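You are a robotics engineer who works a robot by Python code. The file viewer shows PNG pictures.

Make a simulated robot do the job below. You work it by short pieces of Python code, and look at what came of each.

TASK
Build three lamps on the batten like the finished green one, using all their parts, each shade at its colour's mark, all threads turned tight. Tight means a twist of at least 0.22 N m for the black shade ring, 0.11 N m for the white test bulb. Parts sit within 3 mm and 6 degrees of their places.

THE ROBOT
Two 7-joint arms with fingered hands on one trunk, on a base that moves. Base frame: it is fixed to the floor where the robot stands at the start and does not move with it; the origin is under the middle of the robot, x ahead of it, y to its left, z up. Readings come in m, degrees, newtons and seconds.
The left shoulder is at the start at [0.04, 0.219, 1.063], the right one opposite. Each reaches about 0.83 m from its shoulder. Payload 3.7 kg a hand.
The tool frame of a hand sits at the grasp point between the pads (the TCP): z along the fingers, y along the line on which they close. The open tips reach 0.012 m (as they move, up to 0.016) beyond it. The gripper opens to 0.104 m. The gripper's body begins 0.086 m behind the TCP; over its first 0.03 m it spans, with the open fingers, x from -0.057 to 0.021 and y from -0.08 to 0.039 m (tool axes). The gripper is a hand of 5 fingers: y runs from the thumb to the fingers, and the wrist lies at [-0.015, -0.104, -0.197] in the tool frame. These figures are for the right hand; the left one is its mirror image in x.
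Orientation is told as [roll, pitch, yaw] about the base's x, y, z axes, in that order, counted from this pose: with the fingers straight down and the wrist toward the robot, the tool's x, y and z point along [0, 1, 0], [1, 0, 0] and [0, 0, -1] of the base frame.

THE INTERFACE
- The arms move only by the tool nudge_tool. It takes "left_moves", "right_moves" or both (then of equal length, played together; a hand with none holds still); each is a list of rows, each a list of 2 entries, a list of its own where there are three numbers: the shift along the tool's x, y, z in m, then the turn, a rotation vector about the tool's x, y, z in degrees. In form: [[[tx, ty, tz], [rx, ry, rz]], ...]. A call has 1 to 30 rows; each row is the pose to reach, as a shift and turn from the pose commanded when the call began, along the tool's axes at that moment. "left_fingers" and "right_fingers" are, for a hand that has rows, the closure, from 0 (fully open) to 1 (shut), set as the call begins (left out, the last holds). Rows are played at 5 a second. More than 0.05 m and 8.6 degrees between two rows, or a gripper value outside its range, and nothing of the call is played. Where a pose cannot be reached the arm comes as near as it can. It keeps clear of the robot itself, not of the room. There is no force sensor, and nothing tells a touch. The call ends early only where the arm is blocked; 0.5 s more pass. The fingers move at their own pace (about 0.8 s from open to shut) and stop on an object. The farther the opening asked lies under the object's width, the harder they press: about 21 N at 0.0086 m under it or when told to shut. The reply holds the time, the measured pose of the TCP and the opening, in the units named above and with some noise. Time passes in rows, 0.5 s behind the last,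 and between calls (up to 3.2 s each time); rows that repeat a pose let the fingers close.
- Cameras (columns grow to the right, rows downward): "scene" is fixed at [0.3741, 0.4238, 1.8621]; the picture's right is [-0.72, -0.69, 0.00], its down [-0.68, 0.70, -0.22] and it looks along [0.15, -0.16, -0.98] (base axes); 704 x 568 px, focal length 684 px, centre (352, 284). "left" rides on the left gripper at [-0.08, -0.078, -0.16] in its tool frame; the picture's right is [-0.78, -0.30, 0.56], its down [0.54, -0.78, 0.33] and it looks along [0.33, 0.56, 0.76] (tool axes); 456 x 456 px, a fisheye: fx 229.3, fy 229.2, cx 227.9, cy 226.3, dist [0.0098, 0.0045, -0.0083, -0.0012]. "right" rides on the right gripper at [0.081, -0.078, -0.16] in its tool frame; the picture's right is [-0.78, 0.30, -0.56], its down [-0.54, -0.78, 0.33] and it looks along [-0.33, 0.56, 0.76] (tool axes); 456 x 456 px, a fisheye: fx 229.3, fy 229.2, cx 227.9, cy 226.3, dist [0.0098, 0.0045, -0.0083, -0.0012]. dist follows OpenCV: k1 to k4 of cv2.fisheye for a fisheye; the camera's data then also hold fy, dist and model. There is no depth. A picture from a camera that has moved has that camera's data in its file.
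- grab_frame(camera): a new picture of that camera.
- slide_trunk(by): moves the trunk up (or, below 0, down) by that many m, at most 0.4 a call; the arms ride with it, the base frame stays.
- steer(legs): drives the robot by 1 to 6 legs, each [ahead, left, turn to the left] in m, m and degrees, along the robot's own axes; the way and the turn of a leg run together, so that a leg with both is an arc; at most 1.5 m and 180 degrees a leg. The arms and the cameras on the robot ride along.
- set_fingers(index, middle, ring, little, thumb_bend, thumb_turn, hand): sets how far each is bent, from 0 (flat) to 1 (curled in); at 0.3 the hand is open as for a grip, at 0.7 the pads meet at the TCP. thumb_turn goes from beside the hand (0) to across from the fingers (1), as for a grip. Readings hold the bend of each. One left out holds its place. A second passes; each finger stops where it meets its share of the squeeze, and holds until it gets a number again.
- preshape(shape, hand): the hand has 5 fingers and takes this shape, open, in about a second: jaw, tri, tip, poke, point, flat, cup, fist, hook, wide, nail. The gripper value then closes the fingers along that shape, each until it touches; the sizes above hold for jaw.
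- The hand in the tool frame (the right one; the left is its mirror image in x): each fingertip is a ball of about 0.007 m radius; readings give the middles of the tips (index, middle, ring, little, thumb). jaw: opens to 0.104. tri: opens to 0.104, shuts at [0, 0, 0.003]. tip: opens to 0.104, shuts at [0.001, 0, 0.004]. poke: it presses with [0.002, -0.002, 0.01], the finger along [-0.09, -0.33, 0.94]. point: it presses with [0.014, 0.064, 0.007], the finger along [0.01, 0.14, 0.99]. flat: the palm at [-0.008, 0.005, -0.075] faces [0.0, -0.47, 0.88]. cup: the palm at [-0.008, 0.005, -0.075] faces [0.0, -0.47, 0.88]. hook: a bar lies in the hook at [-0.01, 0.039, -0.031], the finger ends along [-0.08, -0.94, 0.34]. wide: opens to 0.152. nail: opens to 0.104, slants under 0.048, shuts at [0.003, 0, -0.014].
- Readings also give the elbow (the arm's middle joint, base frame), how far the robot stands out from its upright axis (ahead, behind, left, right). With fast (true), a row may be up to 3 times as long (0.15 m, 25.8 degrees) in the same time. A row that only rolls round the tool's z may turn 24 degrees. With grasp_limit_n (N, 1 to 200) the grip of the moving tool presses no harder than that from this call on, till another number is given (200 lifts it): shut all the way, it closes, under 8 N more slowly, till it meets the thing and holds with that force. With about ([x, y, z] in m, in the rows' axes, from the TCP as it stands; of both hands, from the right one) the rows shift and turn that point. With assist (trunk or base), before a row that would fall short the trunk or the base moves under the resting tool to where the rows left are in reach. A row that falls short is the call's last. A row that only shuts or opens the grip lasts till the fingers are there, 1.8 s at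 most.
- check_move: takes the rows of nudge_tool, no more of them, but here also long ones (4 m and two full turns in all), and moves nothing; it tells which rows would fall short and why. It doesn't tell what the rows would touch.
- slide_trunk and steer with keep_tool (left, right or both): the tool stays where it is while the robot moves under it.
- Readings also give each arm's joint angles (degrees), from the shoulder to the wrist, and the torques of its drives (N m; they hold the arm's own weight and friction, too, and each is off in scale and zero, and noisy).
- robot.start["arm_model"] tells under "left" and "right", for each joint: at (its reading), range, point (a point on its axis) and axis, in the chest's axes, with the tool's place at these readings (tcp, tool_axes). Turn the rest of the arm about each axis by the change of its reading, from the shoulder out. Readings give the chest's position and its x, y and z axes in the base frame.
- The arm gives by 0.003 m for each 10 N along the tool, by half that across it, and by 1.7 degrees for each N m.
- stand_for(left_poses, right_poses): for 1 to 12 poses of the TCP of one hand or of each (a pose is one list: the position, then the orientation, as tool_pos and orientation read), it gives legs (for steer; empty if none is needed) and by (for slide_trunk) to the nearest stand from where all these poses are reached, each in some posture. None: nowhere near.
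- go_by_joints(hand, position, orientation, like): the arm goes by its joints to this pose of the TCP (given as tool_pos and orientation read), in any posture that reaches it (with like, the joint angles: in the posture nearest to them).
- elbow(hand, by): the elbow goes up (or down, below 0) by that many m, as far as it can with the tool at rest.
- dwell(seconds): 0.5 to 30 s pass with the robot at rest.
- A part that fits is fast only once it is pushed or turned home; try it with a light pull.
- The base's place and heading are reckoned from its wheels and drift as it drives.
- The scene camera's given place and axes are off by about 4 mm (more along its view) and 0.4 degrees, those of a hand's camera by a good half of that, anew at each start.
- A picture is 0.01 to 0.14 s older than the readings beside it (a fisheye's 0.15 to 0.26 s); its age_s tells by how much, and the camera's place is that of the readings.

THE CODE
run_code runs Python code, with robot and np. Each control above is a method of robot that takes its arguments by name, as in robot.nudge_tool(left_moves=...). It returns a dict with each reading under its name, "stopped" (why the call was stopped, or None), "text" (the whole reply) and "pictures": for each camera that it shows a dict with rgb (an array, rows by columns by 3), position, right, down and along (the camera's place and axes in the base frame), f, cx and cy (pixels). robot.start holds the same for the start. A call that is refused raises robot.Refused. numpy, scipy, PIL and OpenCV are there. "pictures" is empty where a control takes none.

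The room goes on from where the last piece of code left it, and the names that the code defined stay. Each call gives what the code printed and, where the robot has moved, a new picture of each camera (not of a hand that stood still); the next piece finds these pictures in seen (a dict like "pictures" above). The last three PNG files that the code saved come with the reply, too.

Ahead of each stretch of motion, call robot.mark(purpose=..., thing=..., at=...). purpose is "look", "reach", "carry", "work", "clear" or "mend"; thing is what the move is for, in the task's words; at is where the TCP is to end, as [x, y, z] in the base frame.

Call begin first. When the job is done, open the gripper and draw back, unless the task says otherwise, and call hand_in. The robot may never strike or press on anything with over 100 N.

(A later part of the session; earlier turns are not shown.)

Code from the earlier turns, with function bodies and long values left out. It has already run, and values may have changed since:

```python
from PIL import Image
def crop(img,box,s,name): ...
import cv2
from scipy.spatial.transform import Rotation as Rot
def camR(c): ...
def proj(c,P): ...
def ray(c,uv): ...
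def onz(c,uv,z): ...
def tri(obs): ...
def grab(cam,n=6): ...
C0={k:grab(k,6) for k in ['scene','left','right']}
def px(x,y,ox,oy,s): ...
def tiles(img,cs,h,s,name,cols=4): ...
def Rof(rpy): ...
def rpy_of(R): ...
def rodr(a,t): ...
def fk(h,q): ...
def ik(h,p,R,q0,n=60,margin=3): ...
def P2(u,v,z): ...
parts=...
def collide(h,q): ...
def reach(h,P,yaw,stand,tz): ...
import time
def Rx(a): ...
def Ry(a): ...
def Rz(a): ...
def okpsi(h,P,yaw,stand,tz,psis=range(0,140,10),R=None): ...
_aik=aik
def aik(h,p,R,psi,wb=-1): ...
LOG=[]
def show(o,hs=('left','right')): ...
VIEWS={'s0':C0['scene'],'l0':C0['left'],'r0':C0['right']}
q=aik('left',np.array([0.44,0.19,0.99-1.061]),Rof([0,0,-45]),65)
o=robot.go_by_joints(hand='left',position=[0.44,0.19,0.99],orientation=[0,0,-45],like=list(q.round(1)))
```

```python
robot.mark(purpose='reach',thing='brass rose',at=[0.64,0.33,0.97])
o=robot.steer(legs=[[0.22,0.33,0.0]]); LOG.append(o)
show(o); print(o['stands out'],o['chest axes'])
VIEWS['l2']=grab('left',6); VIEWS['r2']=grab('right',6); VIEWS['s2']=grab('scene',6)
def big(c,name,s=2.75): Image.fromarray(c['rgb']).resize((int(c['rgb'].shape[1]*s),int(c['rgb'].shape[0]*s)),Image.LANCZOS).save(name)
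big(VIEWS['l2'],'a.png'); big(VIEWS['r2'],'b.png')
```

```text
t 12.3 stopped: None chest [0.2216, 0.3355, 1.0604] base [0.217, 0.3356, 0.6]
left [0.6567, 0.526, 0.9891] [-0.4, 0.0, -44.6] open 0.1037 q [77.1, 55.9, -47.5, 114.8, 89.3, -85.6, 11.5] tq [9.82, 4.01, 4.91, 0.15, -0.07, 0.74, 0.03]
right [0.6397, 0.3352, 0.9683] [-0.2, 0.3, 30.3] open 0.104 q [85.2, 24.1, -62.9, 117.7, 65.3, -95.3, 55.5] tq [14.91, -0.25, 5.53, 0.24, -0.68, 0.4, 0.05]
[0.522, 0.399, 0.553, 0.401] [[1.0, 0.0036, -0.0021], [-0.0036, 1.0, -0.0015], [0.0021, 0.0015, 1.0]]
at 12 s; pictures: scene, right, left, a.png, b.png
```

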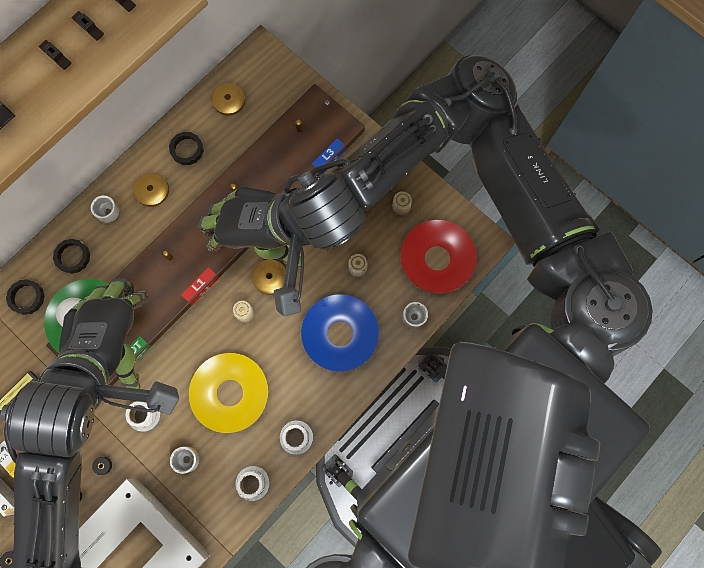

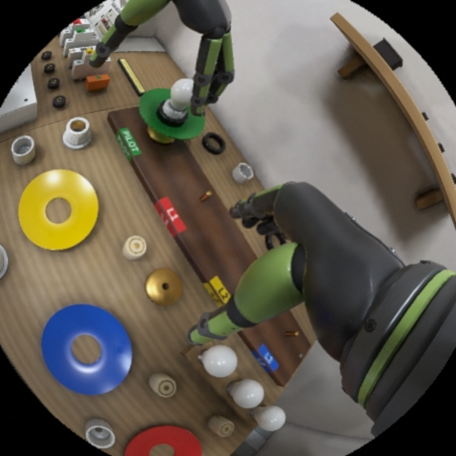

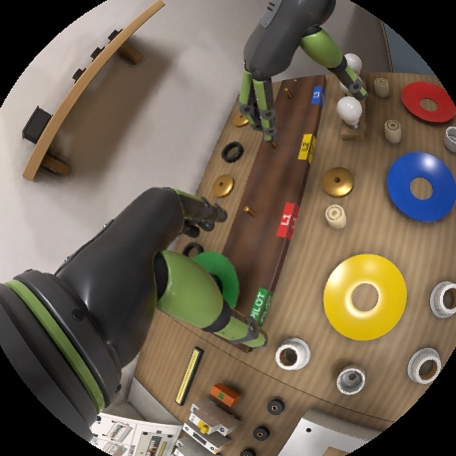

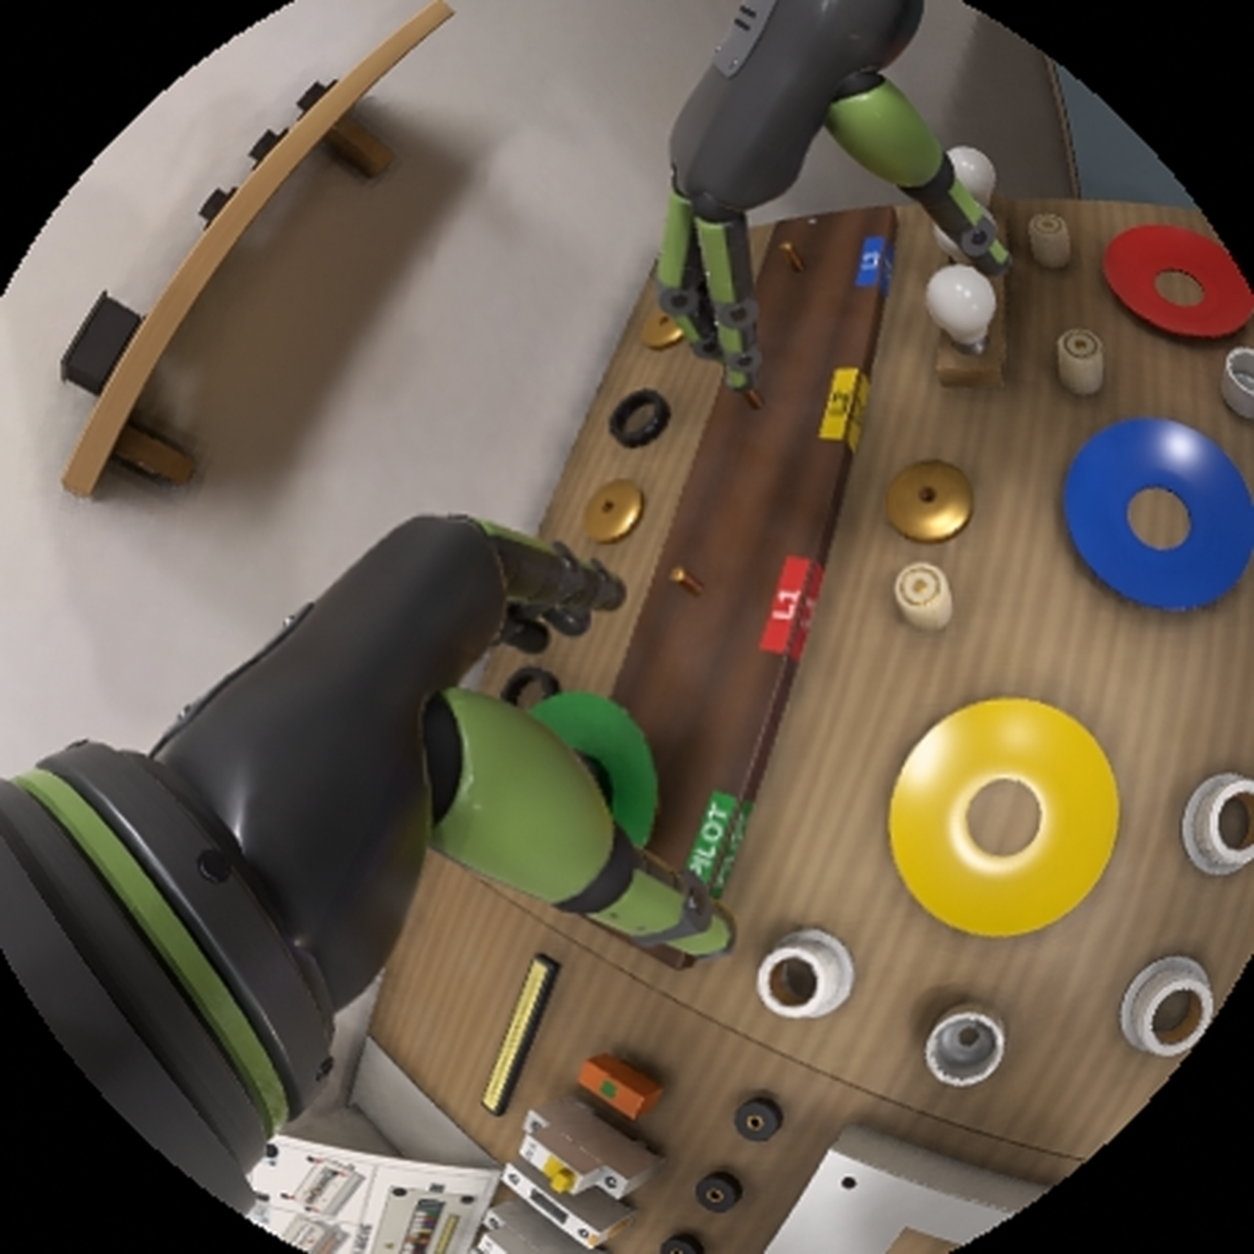

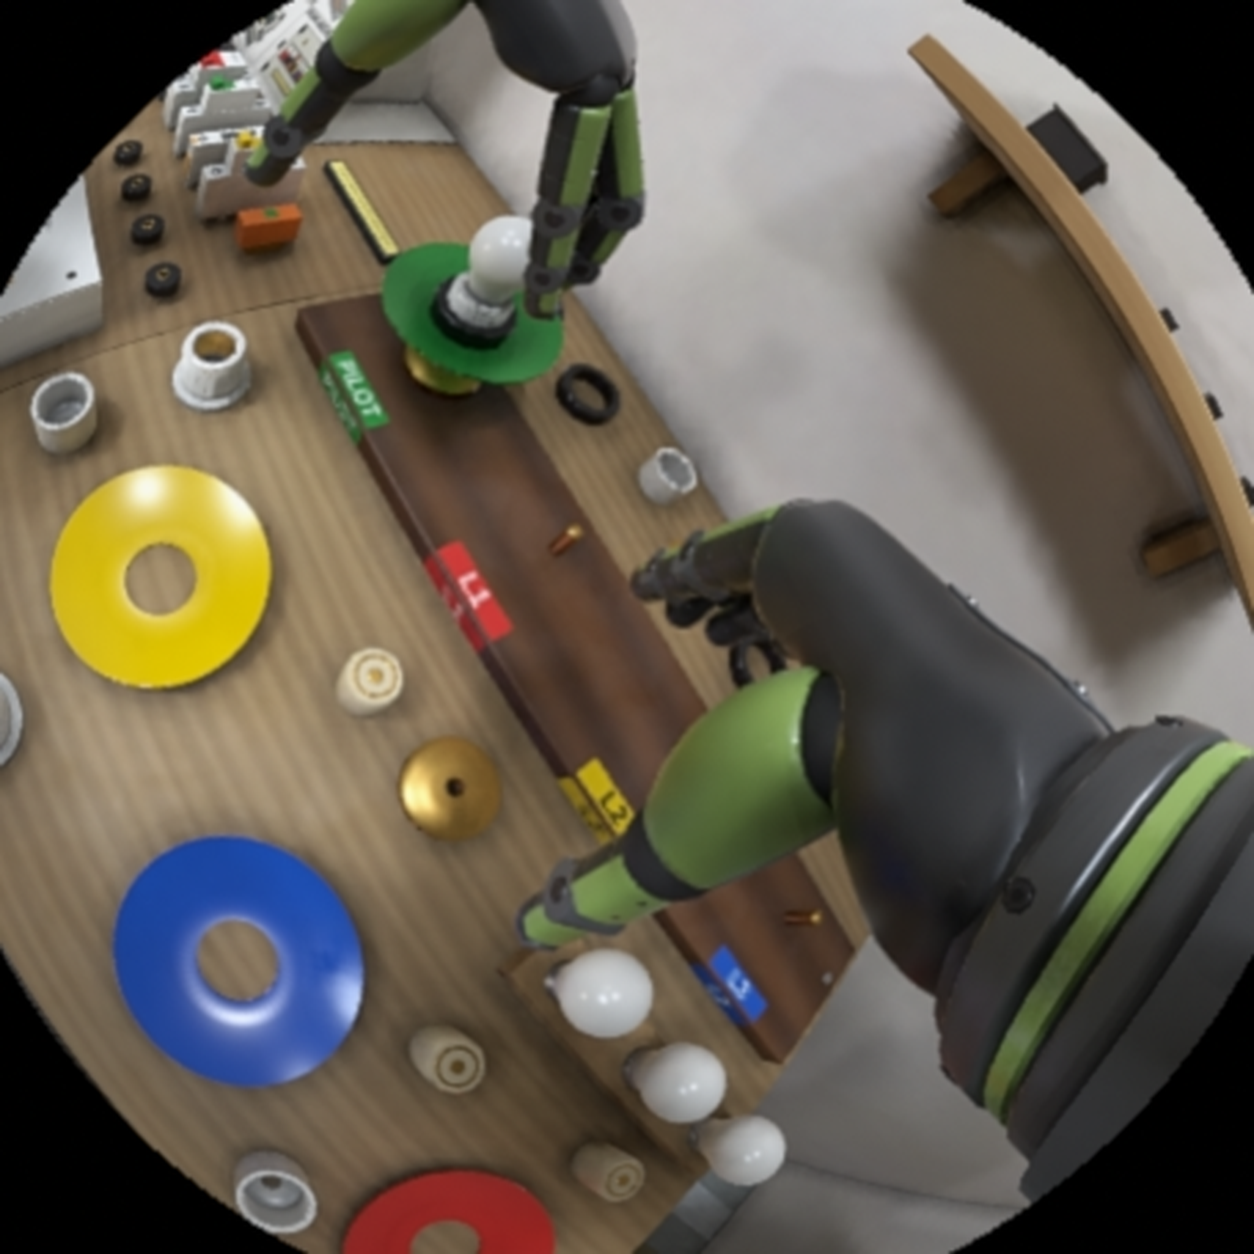

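```python
from scipy.ndimage import map_coordinates, gaussian_filter, gaussian_filter1d
from PIL import ImageDraw
CAL={'s':np.zeros(6),'l':np.zeros(6),'r':np.zeros(6),'drift':np.zeros(3)}
PRE={'l0','r0','r1','l1'}
def corr(c,kind,cal=None,pre=False,dv=None):
    cal=cal or CAL; x=cal[kind]+(0 if dv is None else dv)
    R=camR(c); p=np.asarray(c['position'],float)+R.T@x[:3]; R=(R.T@Rot.from_rotvec(x[3:]).as_matrix()).T
    if pre:
        d=cal['drift']; Q=Rz(d[2]); c0=np.array([0.22,0.33,0]); p=Q@(p-c0)+c0+[d[0],d[1],0]; R=R@Q.T
    e={k:v for k,v in c.items()}; e['position']=p; e['right'],e['down'],e['along']=R; e['_R']=R; return e
def camR(c):
    if '_R' in c: return c['_R']
    M=np.array([c['right'],c['down'],c['along']],float)
    u,s,vt=np.linalg.svd(M); return u@vt
DV={}
def V(n): return corr(VIEWS[n],n[0],pre=n in PRE,dv=DV.get(n))
def samp(img,uv):
    return np.stack([map_coordinates(img[...,k],[uv[...,1],uv[...,0]],order=1,mode='nearest') for k in range(3)],-1)
def fimg(c):
    if '_f' not in c: c['_f']=c['rgb'].astype(np.float32)
    return c['_f']
def circ(x,y,z,r,th): return np.stack([x+r*np.cos(th),y+r*np.sin(th),np.full_like(th,z)],-1)
def sph_sil(C,r,cp,th):
    d=C-cp; D=np.linalg.norm(d); n=d/D; a=np.array([0,0,1.]); a=a-n*(a@n); a/=np.linalg.norm(a); b=np.cross(n,a)
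    rr=r*np.sqrt(1-(r/D)**2); return C-n*r*r/D+rr*(np.outer(np.cos(th),a)+np.outer(np.sin(th),b))
def find_edges(c,fun,th,score,w=3,gmin=8):
    # fun(th)->3D pts, running counter-clockwise; score(rgb)-> high inside ; returns uv, normal, ok
    uv=proj(c,fun(th)); t=proj(c,fun(th+1e-3))-uv; t/=np.linalg.norm(t,axis=1)[:,None]+1e-12
    n=np.stack([t[:,1],-t[:,0]],1)
    cen=proj(c,fun(np.linspace(0,2*np.pi,12,endpoint=False))).mean(0)
    if ((uv-cen)*n).sum()<0: n=-n
    s=np.arange(-w-2,w+2.01,0.25); pts=uv[:,None]+n[:,None]*s[None,:,None]
    rgb=samp(fimg(c),pts); f=gaussian_filter1d(score(rgb),2,axis=1,mode='nearest')
    g=-np.gradient(f,0.25,axis=1); gi=g[:,8:-8]; k=gi.argmax(1)+8; i=np.arange(len(th))
    a,b,cc=g[i,k-1],g[i,k],g[i,k+1]; off=s[k]+0.25*np.clip(0.5*(a-cc)/np.minimum(a-2*b+cc,-1e-9),-1,1)
    H,W=c['rgb'].shape[:2]; e=uv+n*off[:,None]
    ok=(b>gmin)&(k>8)&(k<len(s)-9)&(e[:,0]>3)&(e[:,1]>3)&(e[:,0]<W-4)&(e[:,1]<H-4)
    if c.get('model')=='fisheye': ok&=np.hypot(e[:,0]-228,e[:,1]-227)<255
    return e,n,ok,samp(fimg(c),e-n*2),samp(fimg(c),e+n*2)
def lum(x): return x@np.array([0.3,0.55,0.15])
def unwarp(c,target,half,size=400,up=(0,0,1)):
    # pinhole view from the camera's place, aimed at target; half = half width in m at the target
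    p=np.asarray(c['position']); z=np.asarray(target)-p; D=np.linalg.norm(z); z=z/D
    x=np.cross(z,up); x/=np.linalg.norm(x); y=np.cross(z,x)
    g=(np.arange(size)-(size-1)/2)/(size/2)*half
    P=np.asarray(target)+g[None,:,None]*x+g[:,None,None]*y; uv=proj(c,P).astype(np.float32)
    im=cv2.remap(c['rgb'],uv[...,0],uv[...,1],cv2.INTER_LANCZOS4)
    return dict(rgb=im,position=p,right=x,down=y,along=z,_R=np.array([x,y,z]),f=D/half*size/2,cx=(size-1)/2,cy=(size-1)/2)
def draw(v,curves,col=(255,0,255)):
    im=v['rgb'].copy()
    for cu in curves:
        for u in proj(v,cu):
            if 0<=u[0]<im.shape[1] and 0<=u[1]<im.shape[0]: cv2.circle(im,(int(round(u[0])),int(round(u[1]))),1,col,-1)
    return im
def grid(ims,cols,name):
    ims=list(ims)
    while len(ims)%cols: ims.append(np.zeros_like(ims[0]))
    Image.fromarray(np.vstack([np.hstack(ims[i:i+cols]) for i in range(0,len(ims),cols)])).save(name)
TH=np.linspace(0,2*np.pi,48,endpoint=False)
ims=[]
for k in ['roseA','insA','shellA','capB']:
    for n in ['r1','r2','l2']:
        ims.append(unwarp(V(n),np.r_[parts[k][:2],0.818],0.042,330)['rgb'])
grid(ims,3,'a.png')
ims=[unwarp(V(n),[0.769,0.569,0.885],0.09,600)['rgb'] for n in ['r1','r2']]+[unwarp(V(n),[0.627,0.213,0.845],0.06,600)['rgb'] for n in ['r1','l2']]
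grid(ims,2,'b.png')
```

```text
at 12 s; pictures: a.png, b.png
```

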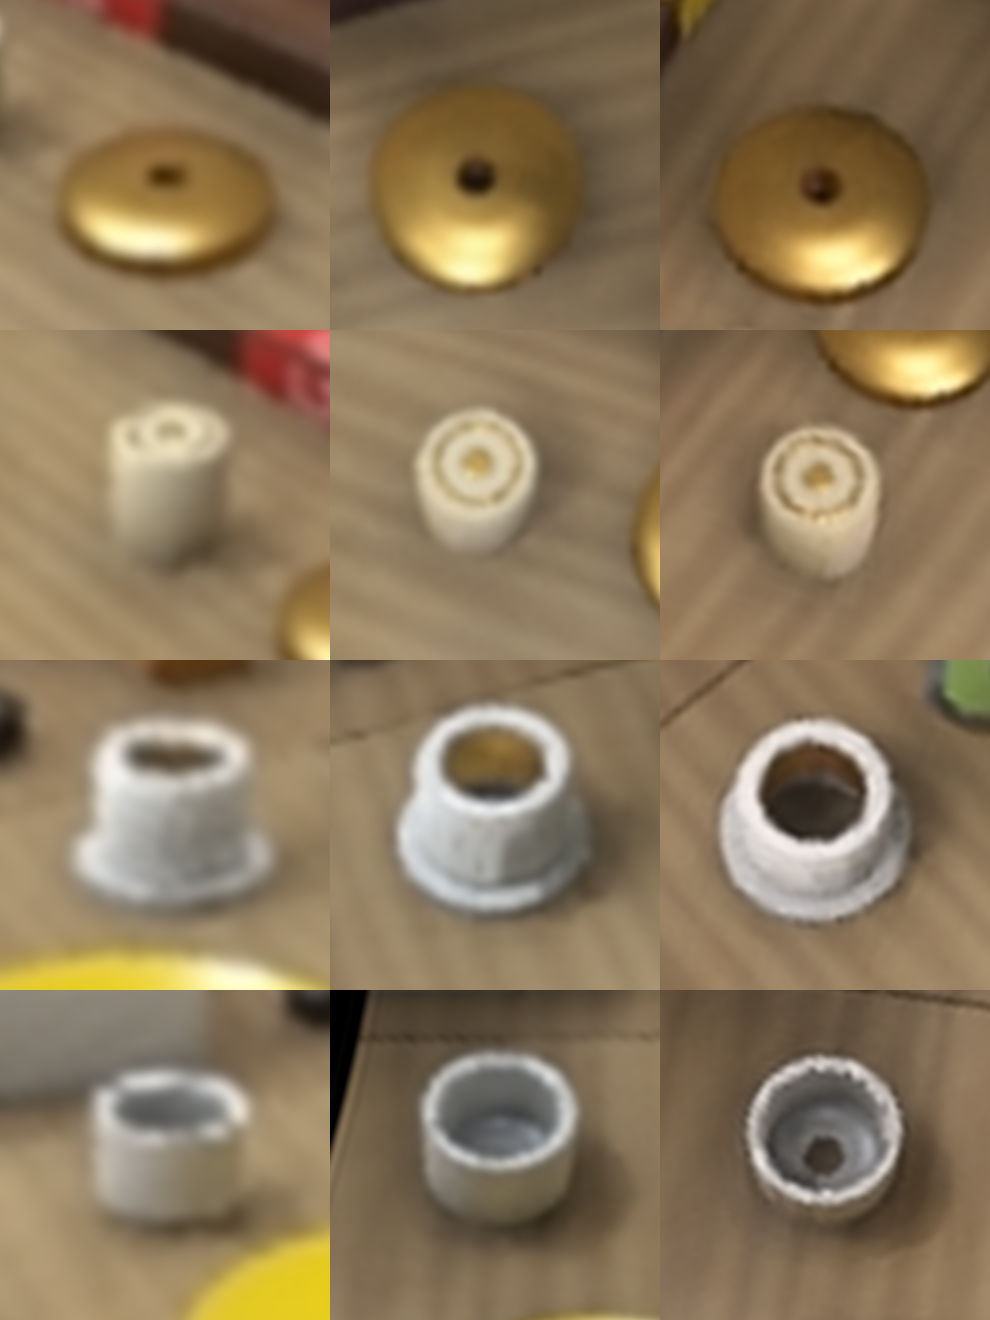

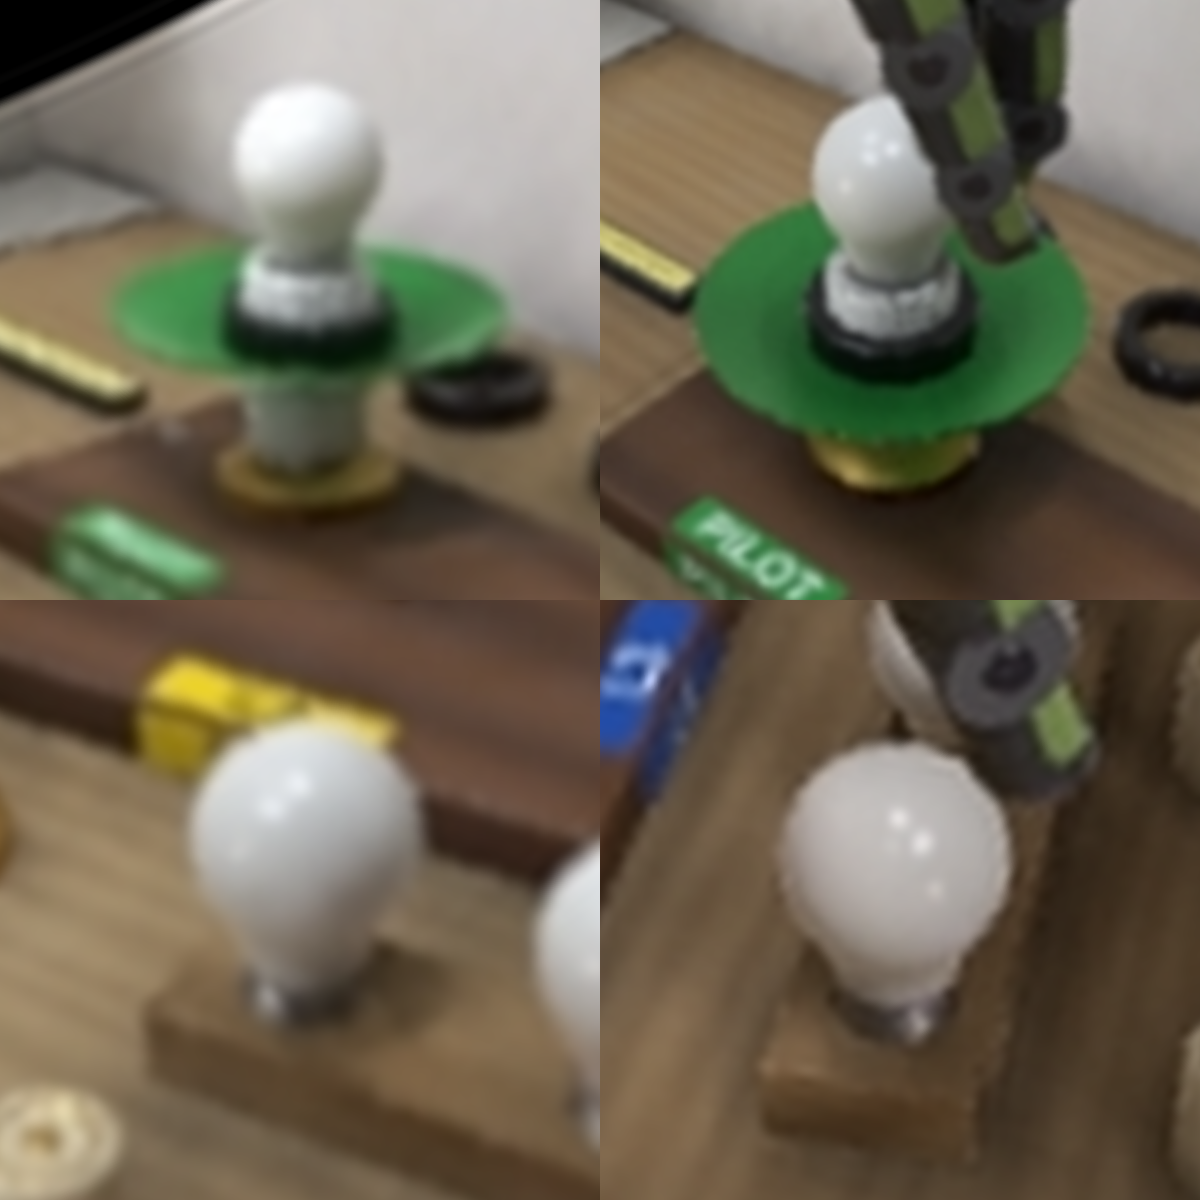

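```python
XY={k:np.array(v[:2]) for k,v in parts.items()}; XY['pilot']=np.array([0.769,0.569])
DIM=dict(sh_z=0.814,sh_r=0.060,shh_z=0.803,shh_r=0.0205,bu_z=0.861,bu_r=0.0225,sl_z=0.836,sl_r=0.0195,sli_r=0.0138,slf_z=0.801,slf_r=0.0255,
 cp_z=0.828,cp_r=0.0195,cpi_r=0.016,in_z=0.837,in_r=0.0145,ro_z=0.803,ro_r=0.027,roh_z=0.811,roh_r=0.0045,ri_z=0.811,ri_r=0.027,rii_r=0.020,rib_z=0.801,gs_z=0.88,gb_z=0.935)
chroma={'red':lambda x:x[...,0]-x[...,1],'blue':lambda x:x[...,2]-x[...,0]*0.5-x[...,1]*0.5,'yellow':lambda x:x[...,1]-x[...,2],'pilot':lambda x:x[...,1]-x[...,0]}
def sat(x): return (x.max(-1)-x.min(-1))/(x.max(-1)+1)
def woodish(x): return (x[...,0]>x[...,2]+12)&(x[...,0]>=x[...,1])&(x[...,0]>45)
def blu(x): return x[...,2]
FE=[]
for k,thr in [('red',70),('blue',60),('yellow',100)]:
    f=chroma[k]
    FE.append((k,'c','sh_z','sh_r','all',f,lambda i,o,f=f,t=thr:(f(i)>t)&(f(o)<t*0.6)&(lum(o)>40),64))
    FE.append((k,'c','shh_z','shh_r','all',lambda x,f=f:-f(x),lambda i,o,f=f,t=thr:(f(o)>t)&(f(i)<t*0.6)&woodish(i),24))
FE.append(('pilot','c','gs_z','sh_r','all',chroma['pilot'],lambda i,o:(i[:,1]>i[:,0]*1.5)&(o[:,1]<o[:,0]*1.05),48))
FE.append(('pilot','s','gb_z','bu_r','far',lum,lambda i,o:(sat(i)<0.15)&(lum(i)>120)&(sat(o)>0.25),24))
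for k in 'ABC':
    FE.append(('bulb'+k,'s','bu_z','bu_r','far',blu,lambda i,o:(sat(i)<0.18)&(lum(i)>110)&woodish(o),24))
    FE.append(('shell'+k,'c','sl_z','sli_r','all',lambda x:-blu(x),lambda i,o:(blu(o)>150)&(blu(i)<110),20))
    FE.append(('shell'+k,'c','sl_z','sl_r','far',blu,lambda i,o:(blu(i)>150)&woodish(o),20))
    FE.append(('shell'+k,'c','slf_z','slf_r','near',blu,lambda i,o:(blu(i)>130)&woodish(o),20))
    FE.append(('cap'+k,'c','cp_z','cp_r','far',blu,lambda i,o:(blu(i)>130)&woodish(o),20))
    FE.append(('cap'+k,'c','cp_z','cpi_r','all',lambda x:-blu(x),lambda i,o:(sat(i)<0.15),20))
    FE.append(('ins'+k,'c','in_z','in_r','far',lum,lambda i,o:woodish(o),16))
    FE.append(('rose'+k,'c','roh_z','roh_r','all',lambda x:-lum(x),lambda i,o:(sat(o)>0.45),8))
    FE.append(('rose'+k,'c','ro_z','ro_r','all',lambda x:x[...,0]-x[...,2],lambda i,o:(sat(i)>0.5)&woodish(o),24))
    FE.append(('ring'+k,'c','ri_z','ri_r','far',lambda x:-lum(x),lambda i,o:(lum(i)<70)&woodish(o)&(lum(o)>60),20))
    FE.append(('ring'+k,'c','rib_z','ri_r','near',lambda x:-lum(x),lambda i,o:(lum(i)<70)&woodish(o)&(lum(o)>60),20))
GONE={}   # view name -> parts not at their start place
def curve(f,c,xy,dim,th):
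    x,y=xy[f[0]]
    if f[1]=='c': return circ(x,y,dim[f[2]],dim[f[3]],th)
    return sph_sil(np.array([x,y,dim[f[2]]]),dim[f[3]],np.asarray(c['position']),th)
def arc(f,c,xy,n):
    if f[4]=='all': return np.linspace(0,2*np.pi,n,endpoint=False)
    if f[1]=='s': return np.linspace(-1.7,1.7,n//2+1)
    d=xy[f[0]]-np.asarray(c['position'])[:2]; a=np.arctan2(d[1],d[0])+(np.pi if f[4]=='near' else 0)
    return a+np.linspace(-1.4,1.4,n//2+1)
def collect(names,w):
    obs={}
    for n in names:
        c=V(n); fimg(VIEWS[n]); c['_f']=VIEWS[n]['_f']; lst=[]
        for f in FE:
            if f[0] in GONE.get(n,()): continue
            th=arc(f,c,XY,f[7]); P=curve(f,c,XY,DIM,th)
            if (((P-c['position'])@camR(c)[2])<0.02).any(): continue
            rpx=DIM[f[3]]/np.linalg.norm(P.mean(0)-c['position'])*c['f']
            if rpx<2.5: continue
            e,nn,ok,ci,co=find_edges(c,lambda t:curve(f,c,XY,DIM,t),th,f[5],w=min(w,max(1.5,rpx*0.4)),gmin=6)
            ok&=f[6](ci,co)
            if ok.sum()>=max(4,0.4*len(th)): lst.append((f,th[ok],e[ok],nn[ok]))
        obs[n]=lst
    return obs
def bundle(obs,fixcal=False,sv=(0.0003,0.0008),verbose=True):
    ks=list(XY); ds=list(DIM); vs=[n for n in obs if n[0]!='s']
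    x0=np.r_[CAL['s'],CAL['l'],CAL['r'],CAL['drift'],np.ravel([XY[k] for k in ks]),[DIM[d] for d in ds],np.ravel([DV.get(n,np.zeros(6)) for n in vs])]
    def un(x):
        cal={'s':x[:6],'l':x[6:12],'r':x[12:18],'drift':x[18:21]}; i=21
        xy={k:x[i+2*j:i+2*j+2] for j,k in enumerate(ks)}; i+=2*len(ks)
        dim={d:x[i+j] for j,d in enumerate(ds)}; i+=len(ds)
        dv={n:x[i+6*j:i+6*j+6] for j,n in enumerate(vs)}; return cal,xy,dim,dv
    sig=np.r_[[.004,.004,.008],[.007]*3,[.002]*3,[.004]*3,[.002]*3,[.004]*3,[.01,.01,.02],[.01]*(2*len(ks)),[.01]*len(ds),np.tile([sv[0]]*3+[sv[1]]*3,len(vs))]
    mu=x0.copy(); mu[:21]=0; mu[21+2*len(ks)+len(ds):]=0
    E={n:(np.vstack([o[2] for o in obs[n]]),np.vstack([o[3] for o in obs[n]])) for n in obs}
    def rv(n,cal,xy,dim,dv):
        c=corr(VIEWS[n],n[0],cal,n in PRE,dv.get(n))
        P=np.vstack([curve(o[0],c,xy,dim,o[1]) for o in obs[n]])
        return ((proj(c,P)-E[n][0])*E[n][1]).sum(1)
    x=x0.copy(); N=len(x); nb=21+2*len(ks)+len(ds)
    for it in range(4):
        H=np.diag(1/sig**2); g=(x-mu)/sig**2; st={}
        for n in obs:
            r=rv(n,*un(x)); idx=list(range({'s':0,'l':6,'r':12}[n[0]],{'s':6,'l':12,'r':18}[n[0]]))+(list(range(18,21)) if n in PRE else [])+list(range(21,nb))+([nb+6*vs.index(n)+j for j in range(6)] if n in vs else [])
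            J=np.zeros((len(r),N))
            for i in idx:
                xx=x.copy(); xx[i]+=1e-5; J[:,i]=(rv(n,*un(xx))-r)/1e-5
            wt=1/(1+(r/0.5)**2)/0.6**2
            H+=J.T@(J*wt[:,None]); g+=J.T@(r*wt); st[n]=(len(r),round(float(np.median(np.abs(r))),2))
        x=x-np.linalg.solve(H,g)
    cal,xy,dim,dv=un(x); CAL.update(cal); XY.update(xy); DIM.update(dim); DV.update(dv)
    sd=un(np.sqrt(np.diag(np.linalg.inv(H))))
    if verbose: print(st)
    return sd
names=['s1','s2','l0','r0','r1','l1','l2','r2']
t=time.time()
for w in (4,3,2,1.5):
    obs=collect(names,w); sd=bundle(obs)
print(time.time()-t)
for k in CAL: print(k,CAL[k]*1000,sd[0][k]*1000)
print({k:(round(v*1000,1),round(sd[2][k]*1000,1)) for k,v in DIM.items()})
print({k:(v*1000).round(1).tolist() for k,v in XY.items()})
print({k:(v*1000).round(1).tolist() for k,v in DV.items()})
```

```text
{'s1': (600, 0.14), 's2': (596, 0.14), 'l0': (466, 0.12), 'r0': (411, 0.14), 'r1': (617, 0.19), 'l1': (360, 0.16), 'l2': (464, 0.18), 'r2': (398, 0.21)}
{'s1': (614, 0.12), 's2': (611, 0.13), 'l0': (462, 0.11), 'r0': (432, 0.13), 'r1': (619, 0.17), 'l1': (357, 0.14), 'l2': (444, 0.16), 'r2': (471, 0.16)}
{'s1': (606, 0.12), 's2': (605, 0.12), 'l0': (462, 0.11), 'r0': (432, 0.13), 'r1': (618, 0.18), 'l1': (357, 0.14), 'l2': (451, 0.15), 'r2': (471, 0.15)}
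{'s1': (596, 0.11), 's2': (603, 0.12), 'l0': (460, 0.11), 'r0': (432, 0.13), 'r1': (619, 0.18), 'l1': (357, 0.13), 'l2': (451, 0.15), 'r2': (471, 0.15)}
11.312006711959839
s [-4.4423 -3.5493 -3.6581 -2.6127  3.7163 -3.5012] [1.7107 1.7138 2.533  1.5457 1.5361 2.2455]
l [-2.8701 -0.0797  1.9178 -3.0739  5.5284 -2.839 ] [0.8932 0.672  1.0411 1.4597 1.1726 1.7666]
r [ 1.0322  1.6682  0.7086 -0.324  -1.3314 -3.4408] [0.8543 0.6974 1.0431 1.4012 1.2018 1.7701]
drift [-0.4669  2.0331  3.5699] [0.9582 1.0785 0.8229]
{'sh_z': (np.float64(813.6), np.float64(1.5)), 'sh_r': (np.float64(60.3), np.float64(0.2)), 'shh_z': (np.float64(801.1), np.float64(1.5)), 'shh_r': (np.float64(20.2), np.float64(0.1)), 'bu_z': (np.float64(858.4), np.float64(1.5)), 'bu_r': (np.float64(22.2), np.float64(0.1)), 'sl_z': (np.float64(833.1), np.float64(1.5)), 'sl_r': (np.float64(19.1), np.float64(0.2)), 'sli_r': (np.float64(13.4), np.float64(0.1)), 'slf_z': (np.float64(805.1), np.float64(1.6)), 'slf_r': (np.float64(25.1), np.float64(0.1)), 'cp_z': (np.float64(827.4), np.float64(1.5)), 'cp_r': (np.float64(19.5), np.float64(0.1)), 'cpi_r': (np.float64(15.6), np.float64(0.1)), 'in_z': (np.float64(833.3), np.float64(1.5)), 'in_r': (np.float64(14.4), np.float64(0.2)), 'ro_z': (np.float64(804.3), np.float64(1.6)), 'ro_r': (np.float64(27.6), np.float64(0.1)), 'roh_z': (np.float64(809.3), np.float64(1.6)), 'roh_r': (np.float64(5.1), np.float64(0.1)), 'ri_z': (np.float64(810.3), np.float64(1.6)), 'ri_r': (np.float64(27.2), np.float64(0.2)), 'rii_r': (np.float64(20.0), np.float64(10.0)), 'rib_z': (np.float64(799.8), np.float64(1.6)), 'gs_z': (np.float64(878.8), np.float64(1.5)), 'gb_z': (np.float64(925.9), np.float64(1.7))}
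{'roseA': [643.2, 335.5], 'roseB': [887.9, 367.5], 'roseC': [914.4, 167.2], 'capA': [432.8, 222.5], 'capB': [530.7, 620.0], 'capC': [909.2, 442.4], 'insA': [628.8, 403.9], 'insB': [552.4, 226.7], 'insC': [573.0, 102.8], 'shellA': [626.1, 620.0], 'shellB': [434.9, 575.6], 'shellC': [435.2, 482.7], 'red': [471.5, 125.5], 'blue': [498.5, 322.5], 'yellow': [556.4, 506.7], 'ringA': [898.2, 278.6], 'ringB': [894.5, 532.3], 'ringC': [896.1, 627.1], 'bulbA': [629.0, 215.2], 'bulbB': [630.8, 141.0], 'bulbC': [632.4, 66.9], 'L1': [772.9, 420.3], 'L2': [777.3, 273.0], 'L3': [779.9, 124.2], 'pilot': [771.4, 573.2]}
{'l0': [-0.1, -0.2, -0.4, 0.2, -0.1, -0.2], 'r0': [0.2, 0.5, -0.1, -0.5, 0.1, -0.9], 'r1': [-0.2, -0.2, 0.1, -0.3, 0.2, 0.5], 'l1': [0.1, 0.5, 0.9, -0.1, 0.3, -0.9], 'l2': [-0.1, -0.3, -0.4, -0.2, -0.1, 1.0], 'r2': [0.0, -0.2, 0.0, 0.9, -0.3, 0.2]}
at 12 s; pictures: none, as the robot has not moved
```

```python
def planeview(c,O,ex,ey,xr,yr,res):
    xs=np.arange(xr[0],xr[1],res); ys=np.arange(yr[0],yr[1],res)
    P=np.asarray(O)+xs[None,:,None]*np.asarray(ex)+ys[:,None,None]*np.asarray(ey); uv=proj(c,P).astype(np.float32)
    im=cv2.remap(c['rgb'],uv[...,0],uv[...,1],cv2.INTER_CUBIC)
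    return im,xs,ys
def gridlines(im,xs,ys,step=0.02):
    im=im.copy(); res=xs[1]-xs[0]
    for v in np.arange(np.ceil(xs[0]/step),xs[-1]/step)*step:
        i=int(round((v-xs[0])/res)); im[::4,i]=(0,255,255); cv2.putText(im,'%d'%round(v*1000),(i+2,12),0,0.4,(0,255,255),1)
    for v in np.arange(np.ceil(ys[0]/step),ys[-1]/step)*step:
        i=int(round((v-ys[0])/res)); im[i,::4]=(0,255,255); cv2.putText(im,'%d'%round(v*1000),(2,i-2),0,0.4,(0,255,255),1)
    return im
o=LOG[-1]
ims=[]
for h,n in (('right','l2'),('left','r2')):
    p=np.array(o[h+'_tool_pos']); R=Rof(o[h+'_orientation'])
    print((V(n)['position']-p)@R)
    im,xs,ys=planeview(V(n),p,R[:,1],R[:,2],(-0.12,0.1),(-0.17,0.03),0.00035); ims.append(gridlines(im,xs,ys))
grid(ims,2,'a.png')
XY['L1']=np.array([0.7748,0.4245]); XY['L2']=np.array([0.778,0.276]); XY['L3']=np.array([0.7815,0.127])
ims=[]
for k in ['L1','L2','L3']:
    for n in ['s1','l0','r0','r1','l2','r2']:
        v=unwarp(V(n),np.r_[XY[k],0.833],0.022,220); ims.append(draw(v,[circ(*XY[k],0.82,0.004,TH[::4]),circ(*XY[k],0.843,0.004,TH[::4])],(0,255,255)))
grid(ims,6,'b.png')
```

```text
[ 0.2081  0.017  -0.1831]
[-0.2022  0.0248 -0.1382]
at 12 s; pictures: a.png, b.png
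```

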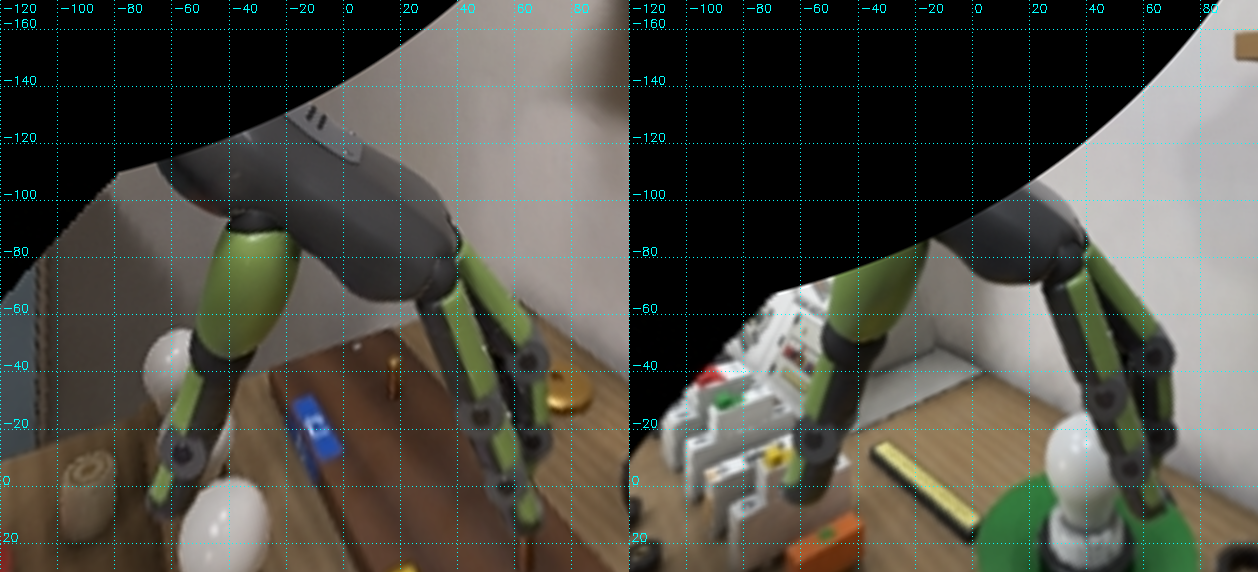

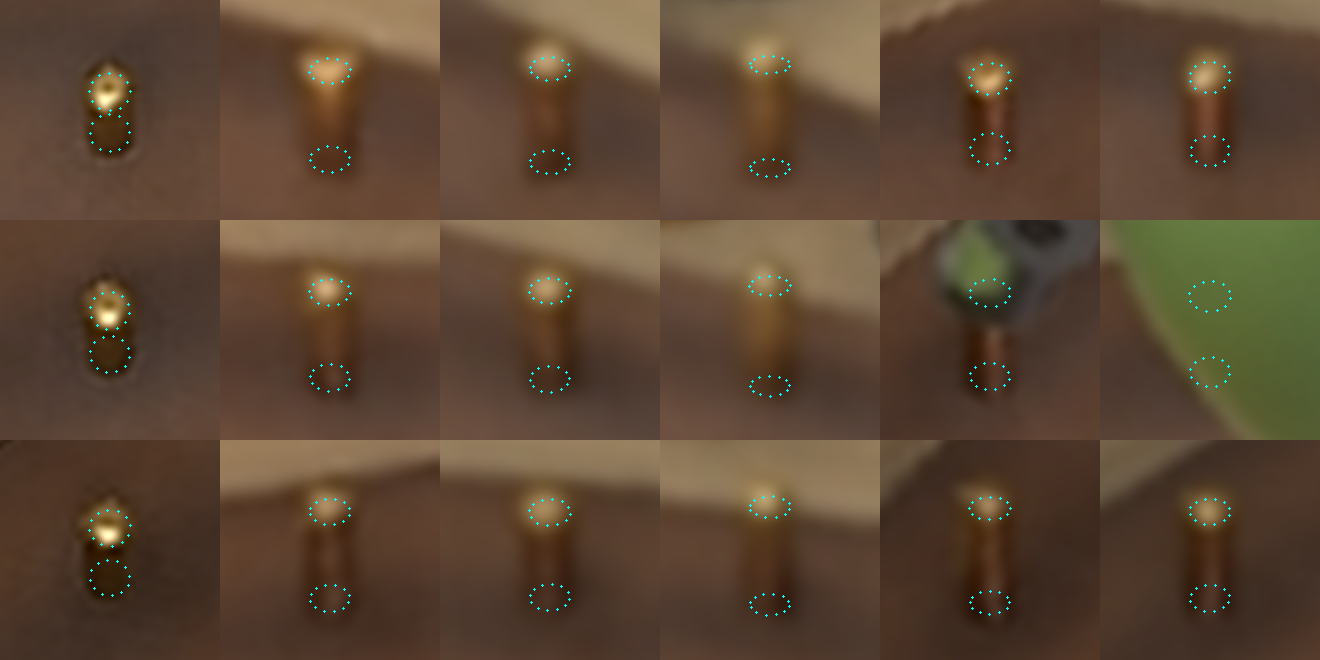

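```python
im,xs,ys=planeview(V('s1'),[0,0,0.82],[0,1,0],[1,0,0],(0.03,0.68),(0.68,0.85),0.0005)
im2,_,_=planeview(V('r2'),[0,0,0.82],[0,1,0],[1,0,0],(0.03,0.68),(0.68,0.85),0.0005)
im3,_,_=planeview(V('l2'),[0,0,0.82],[0,1,0],[1,0,0],(0.03,0.68),(0.68,0.85),0.0005)
grid([gridlines(i,xs,ys) for i in (im,im2,im3)],1,'a.png')
def axis_obs(c,xy,z0,z1,score,half=0.012,rmax=0.008):
    # sideways offset of an upright round thing, by the mirror symmetry of its picture
    p=np.asarray(c['position']); d=np.r_[xy-p[:2],0]; d/=np.linalg.norm(d); side=np.array([d[1],-d[0],0])
    s=np.arange(-half,half+1e-9,0.0001); zz=np.linspace(z0,z1,12)
    P=np.r_[xy,0]+s[None,:,None]*side+zz[:,None,None]*[0,0,1]
    f=score(samp(fimg(c),proj(c,P))).mean(0); m=int(rmax/0.0001); best=[]
    for k in range(m,len(s)-m):
        a=f[k-m:k+m+1]; g=np.gradient(a); best.append(-(g*g[::-1]).sum()/((g*g).sum()+1e-9))
    k=int(np.argmax(best)); return side[:2],s[k+m],best[k]
for k in ['L1','L2','L3']:
    A=[];b=[]
    for n in ['s1','l0','r0','r1','l2','r2']:
        if k=='L2' and n in('l2','r2'): continue
        sd_,off,qy=axis_obs(V(n),XY[k],0.824,0.836,lambda x:x[...,2]/(x.sum(-1)+1)); print(k,n,sd_.round(2),round(off*1000,1),round(qy,2))
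        w=qy**4*V(n)['f']/np.linalg.norm(V(n)['position']-np.r_[XY[k],0.83]); A.append(sd_*w); b.append(off*w)
    d=np.linalg.lstsq(np.array(A),np.array(b),rcond=None)[0]; print(k,d*1000); XY[k]=XY[k]+d
print([XY[k] for k in ['pilot','L1','L2','L3']])
```

```text
L1 s1 [-0. -1.] -0.3 0.87
L1 l0 [ 0.39 -0.92] 0.3 0.94
L1 r0 [ 0.64 -0.77] 0.1 0.9
L1 r1 [ 0.65 -0.76] -0.2 0.81
L1 l2 [-0.41 -0.91] -2.7 0.85
L1 r2 [ 0.24 -0.97] -0.4 0.95
L1 [2.437  1.0039]
L2 s1 [-0.35 -0.94] -0.1 0.98
L2 l0 [ 0.09 -1.  ] 0.3 0.95
L2 r0 [ 0.43 -0.9 ] -0.1 0.77
L2 r1 [ 0.46 -0.89] 0.6 0.86
L2 [ 0.7146 -0.1698]
L3 s1 [-0.6 -0.8] -0.9 0.75
L3 l0 [-0.23 -0.97] 0.2 0.88
L3 r0 [ 0.12 -0.99] -0.4 0.96
L3 r1 [ 0.2  -0.98] -0.5 0.95
L3 l2 [-0.86 -0.5 ] 0.4 0.79
L3 r2 [-0.69 -0.72] -0.0 0.84
L3 [-0.306   0.3714]
[array([0.7714, 0.5732]), array([0.7772, 0.4255]), array([0.7787, 0.2758]), array([0.7812, 0.1274])]
at 12 s; pictures: a.png
```

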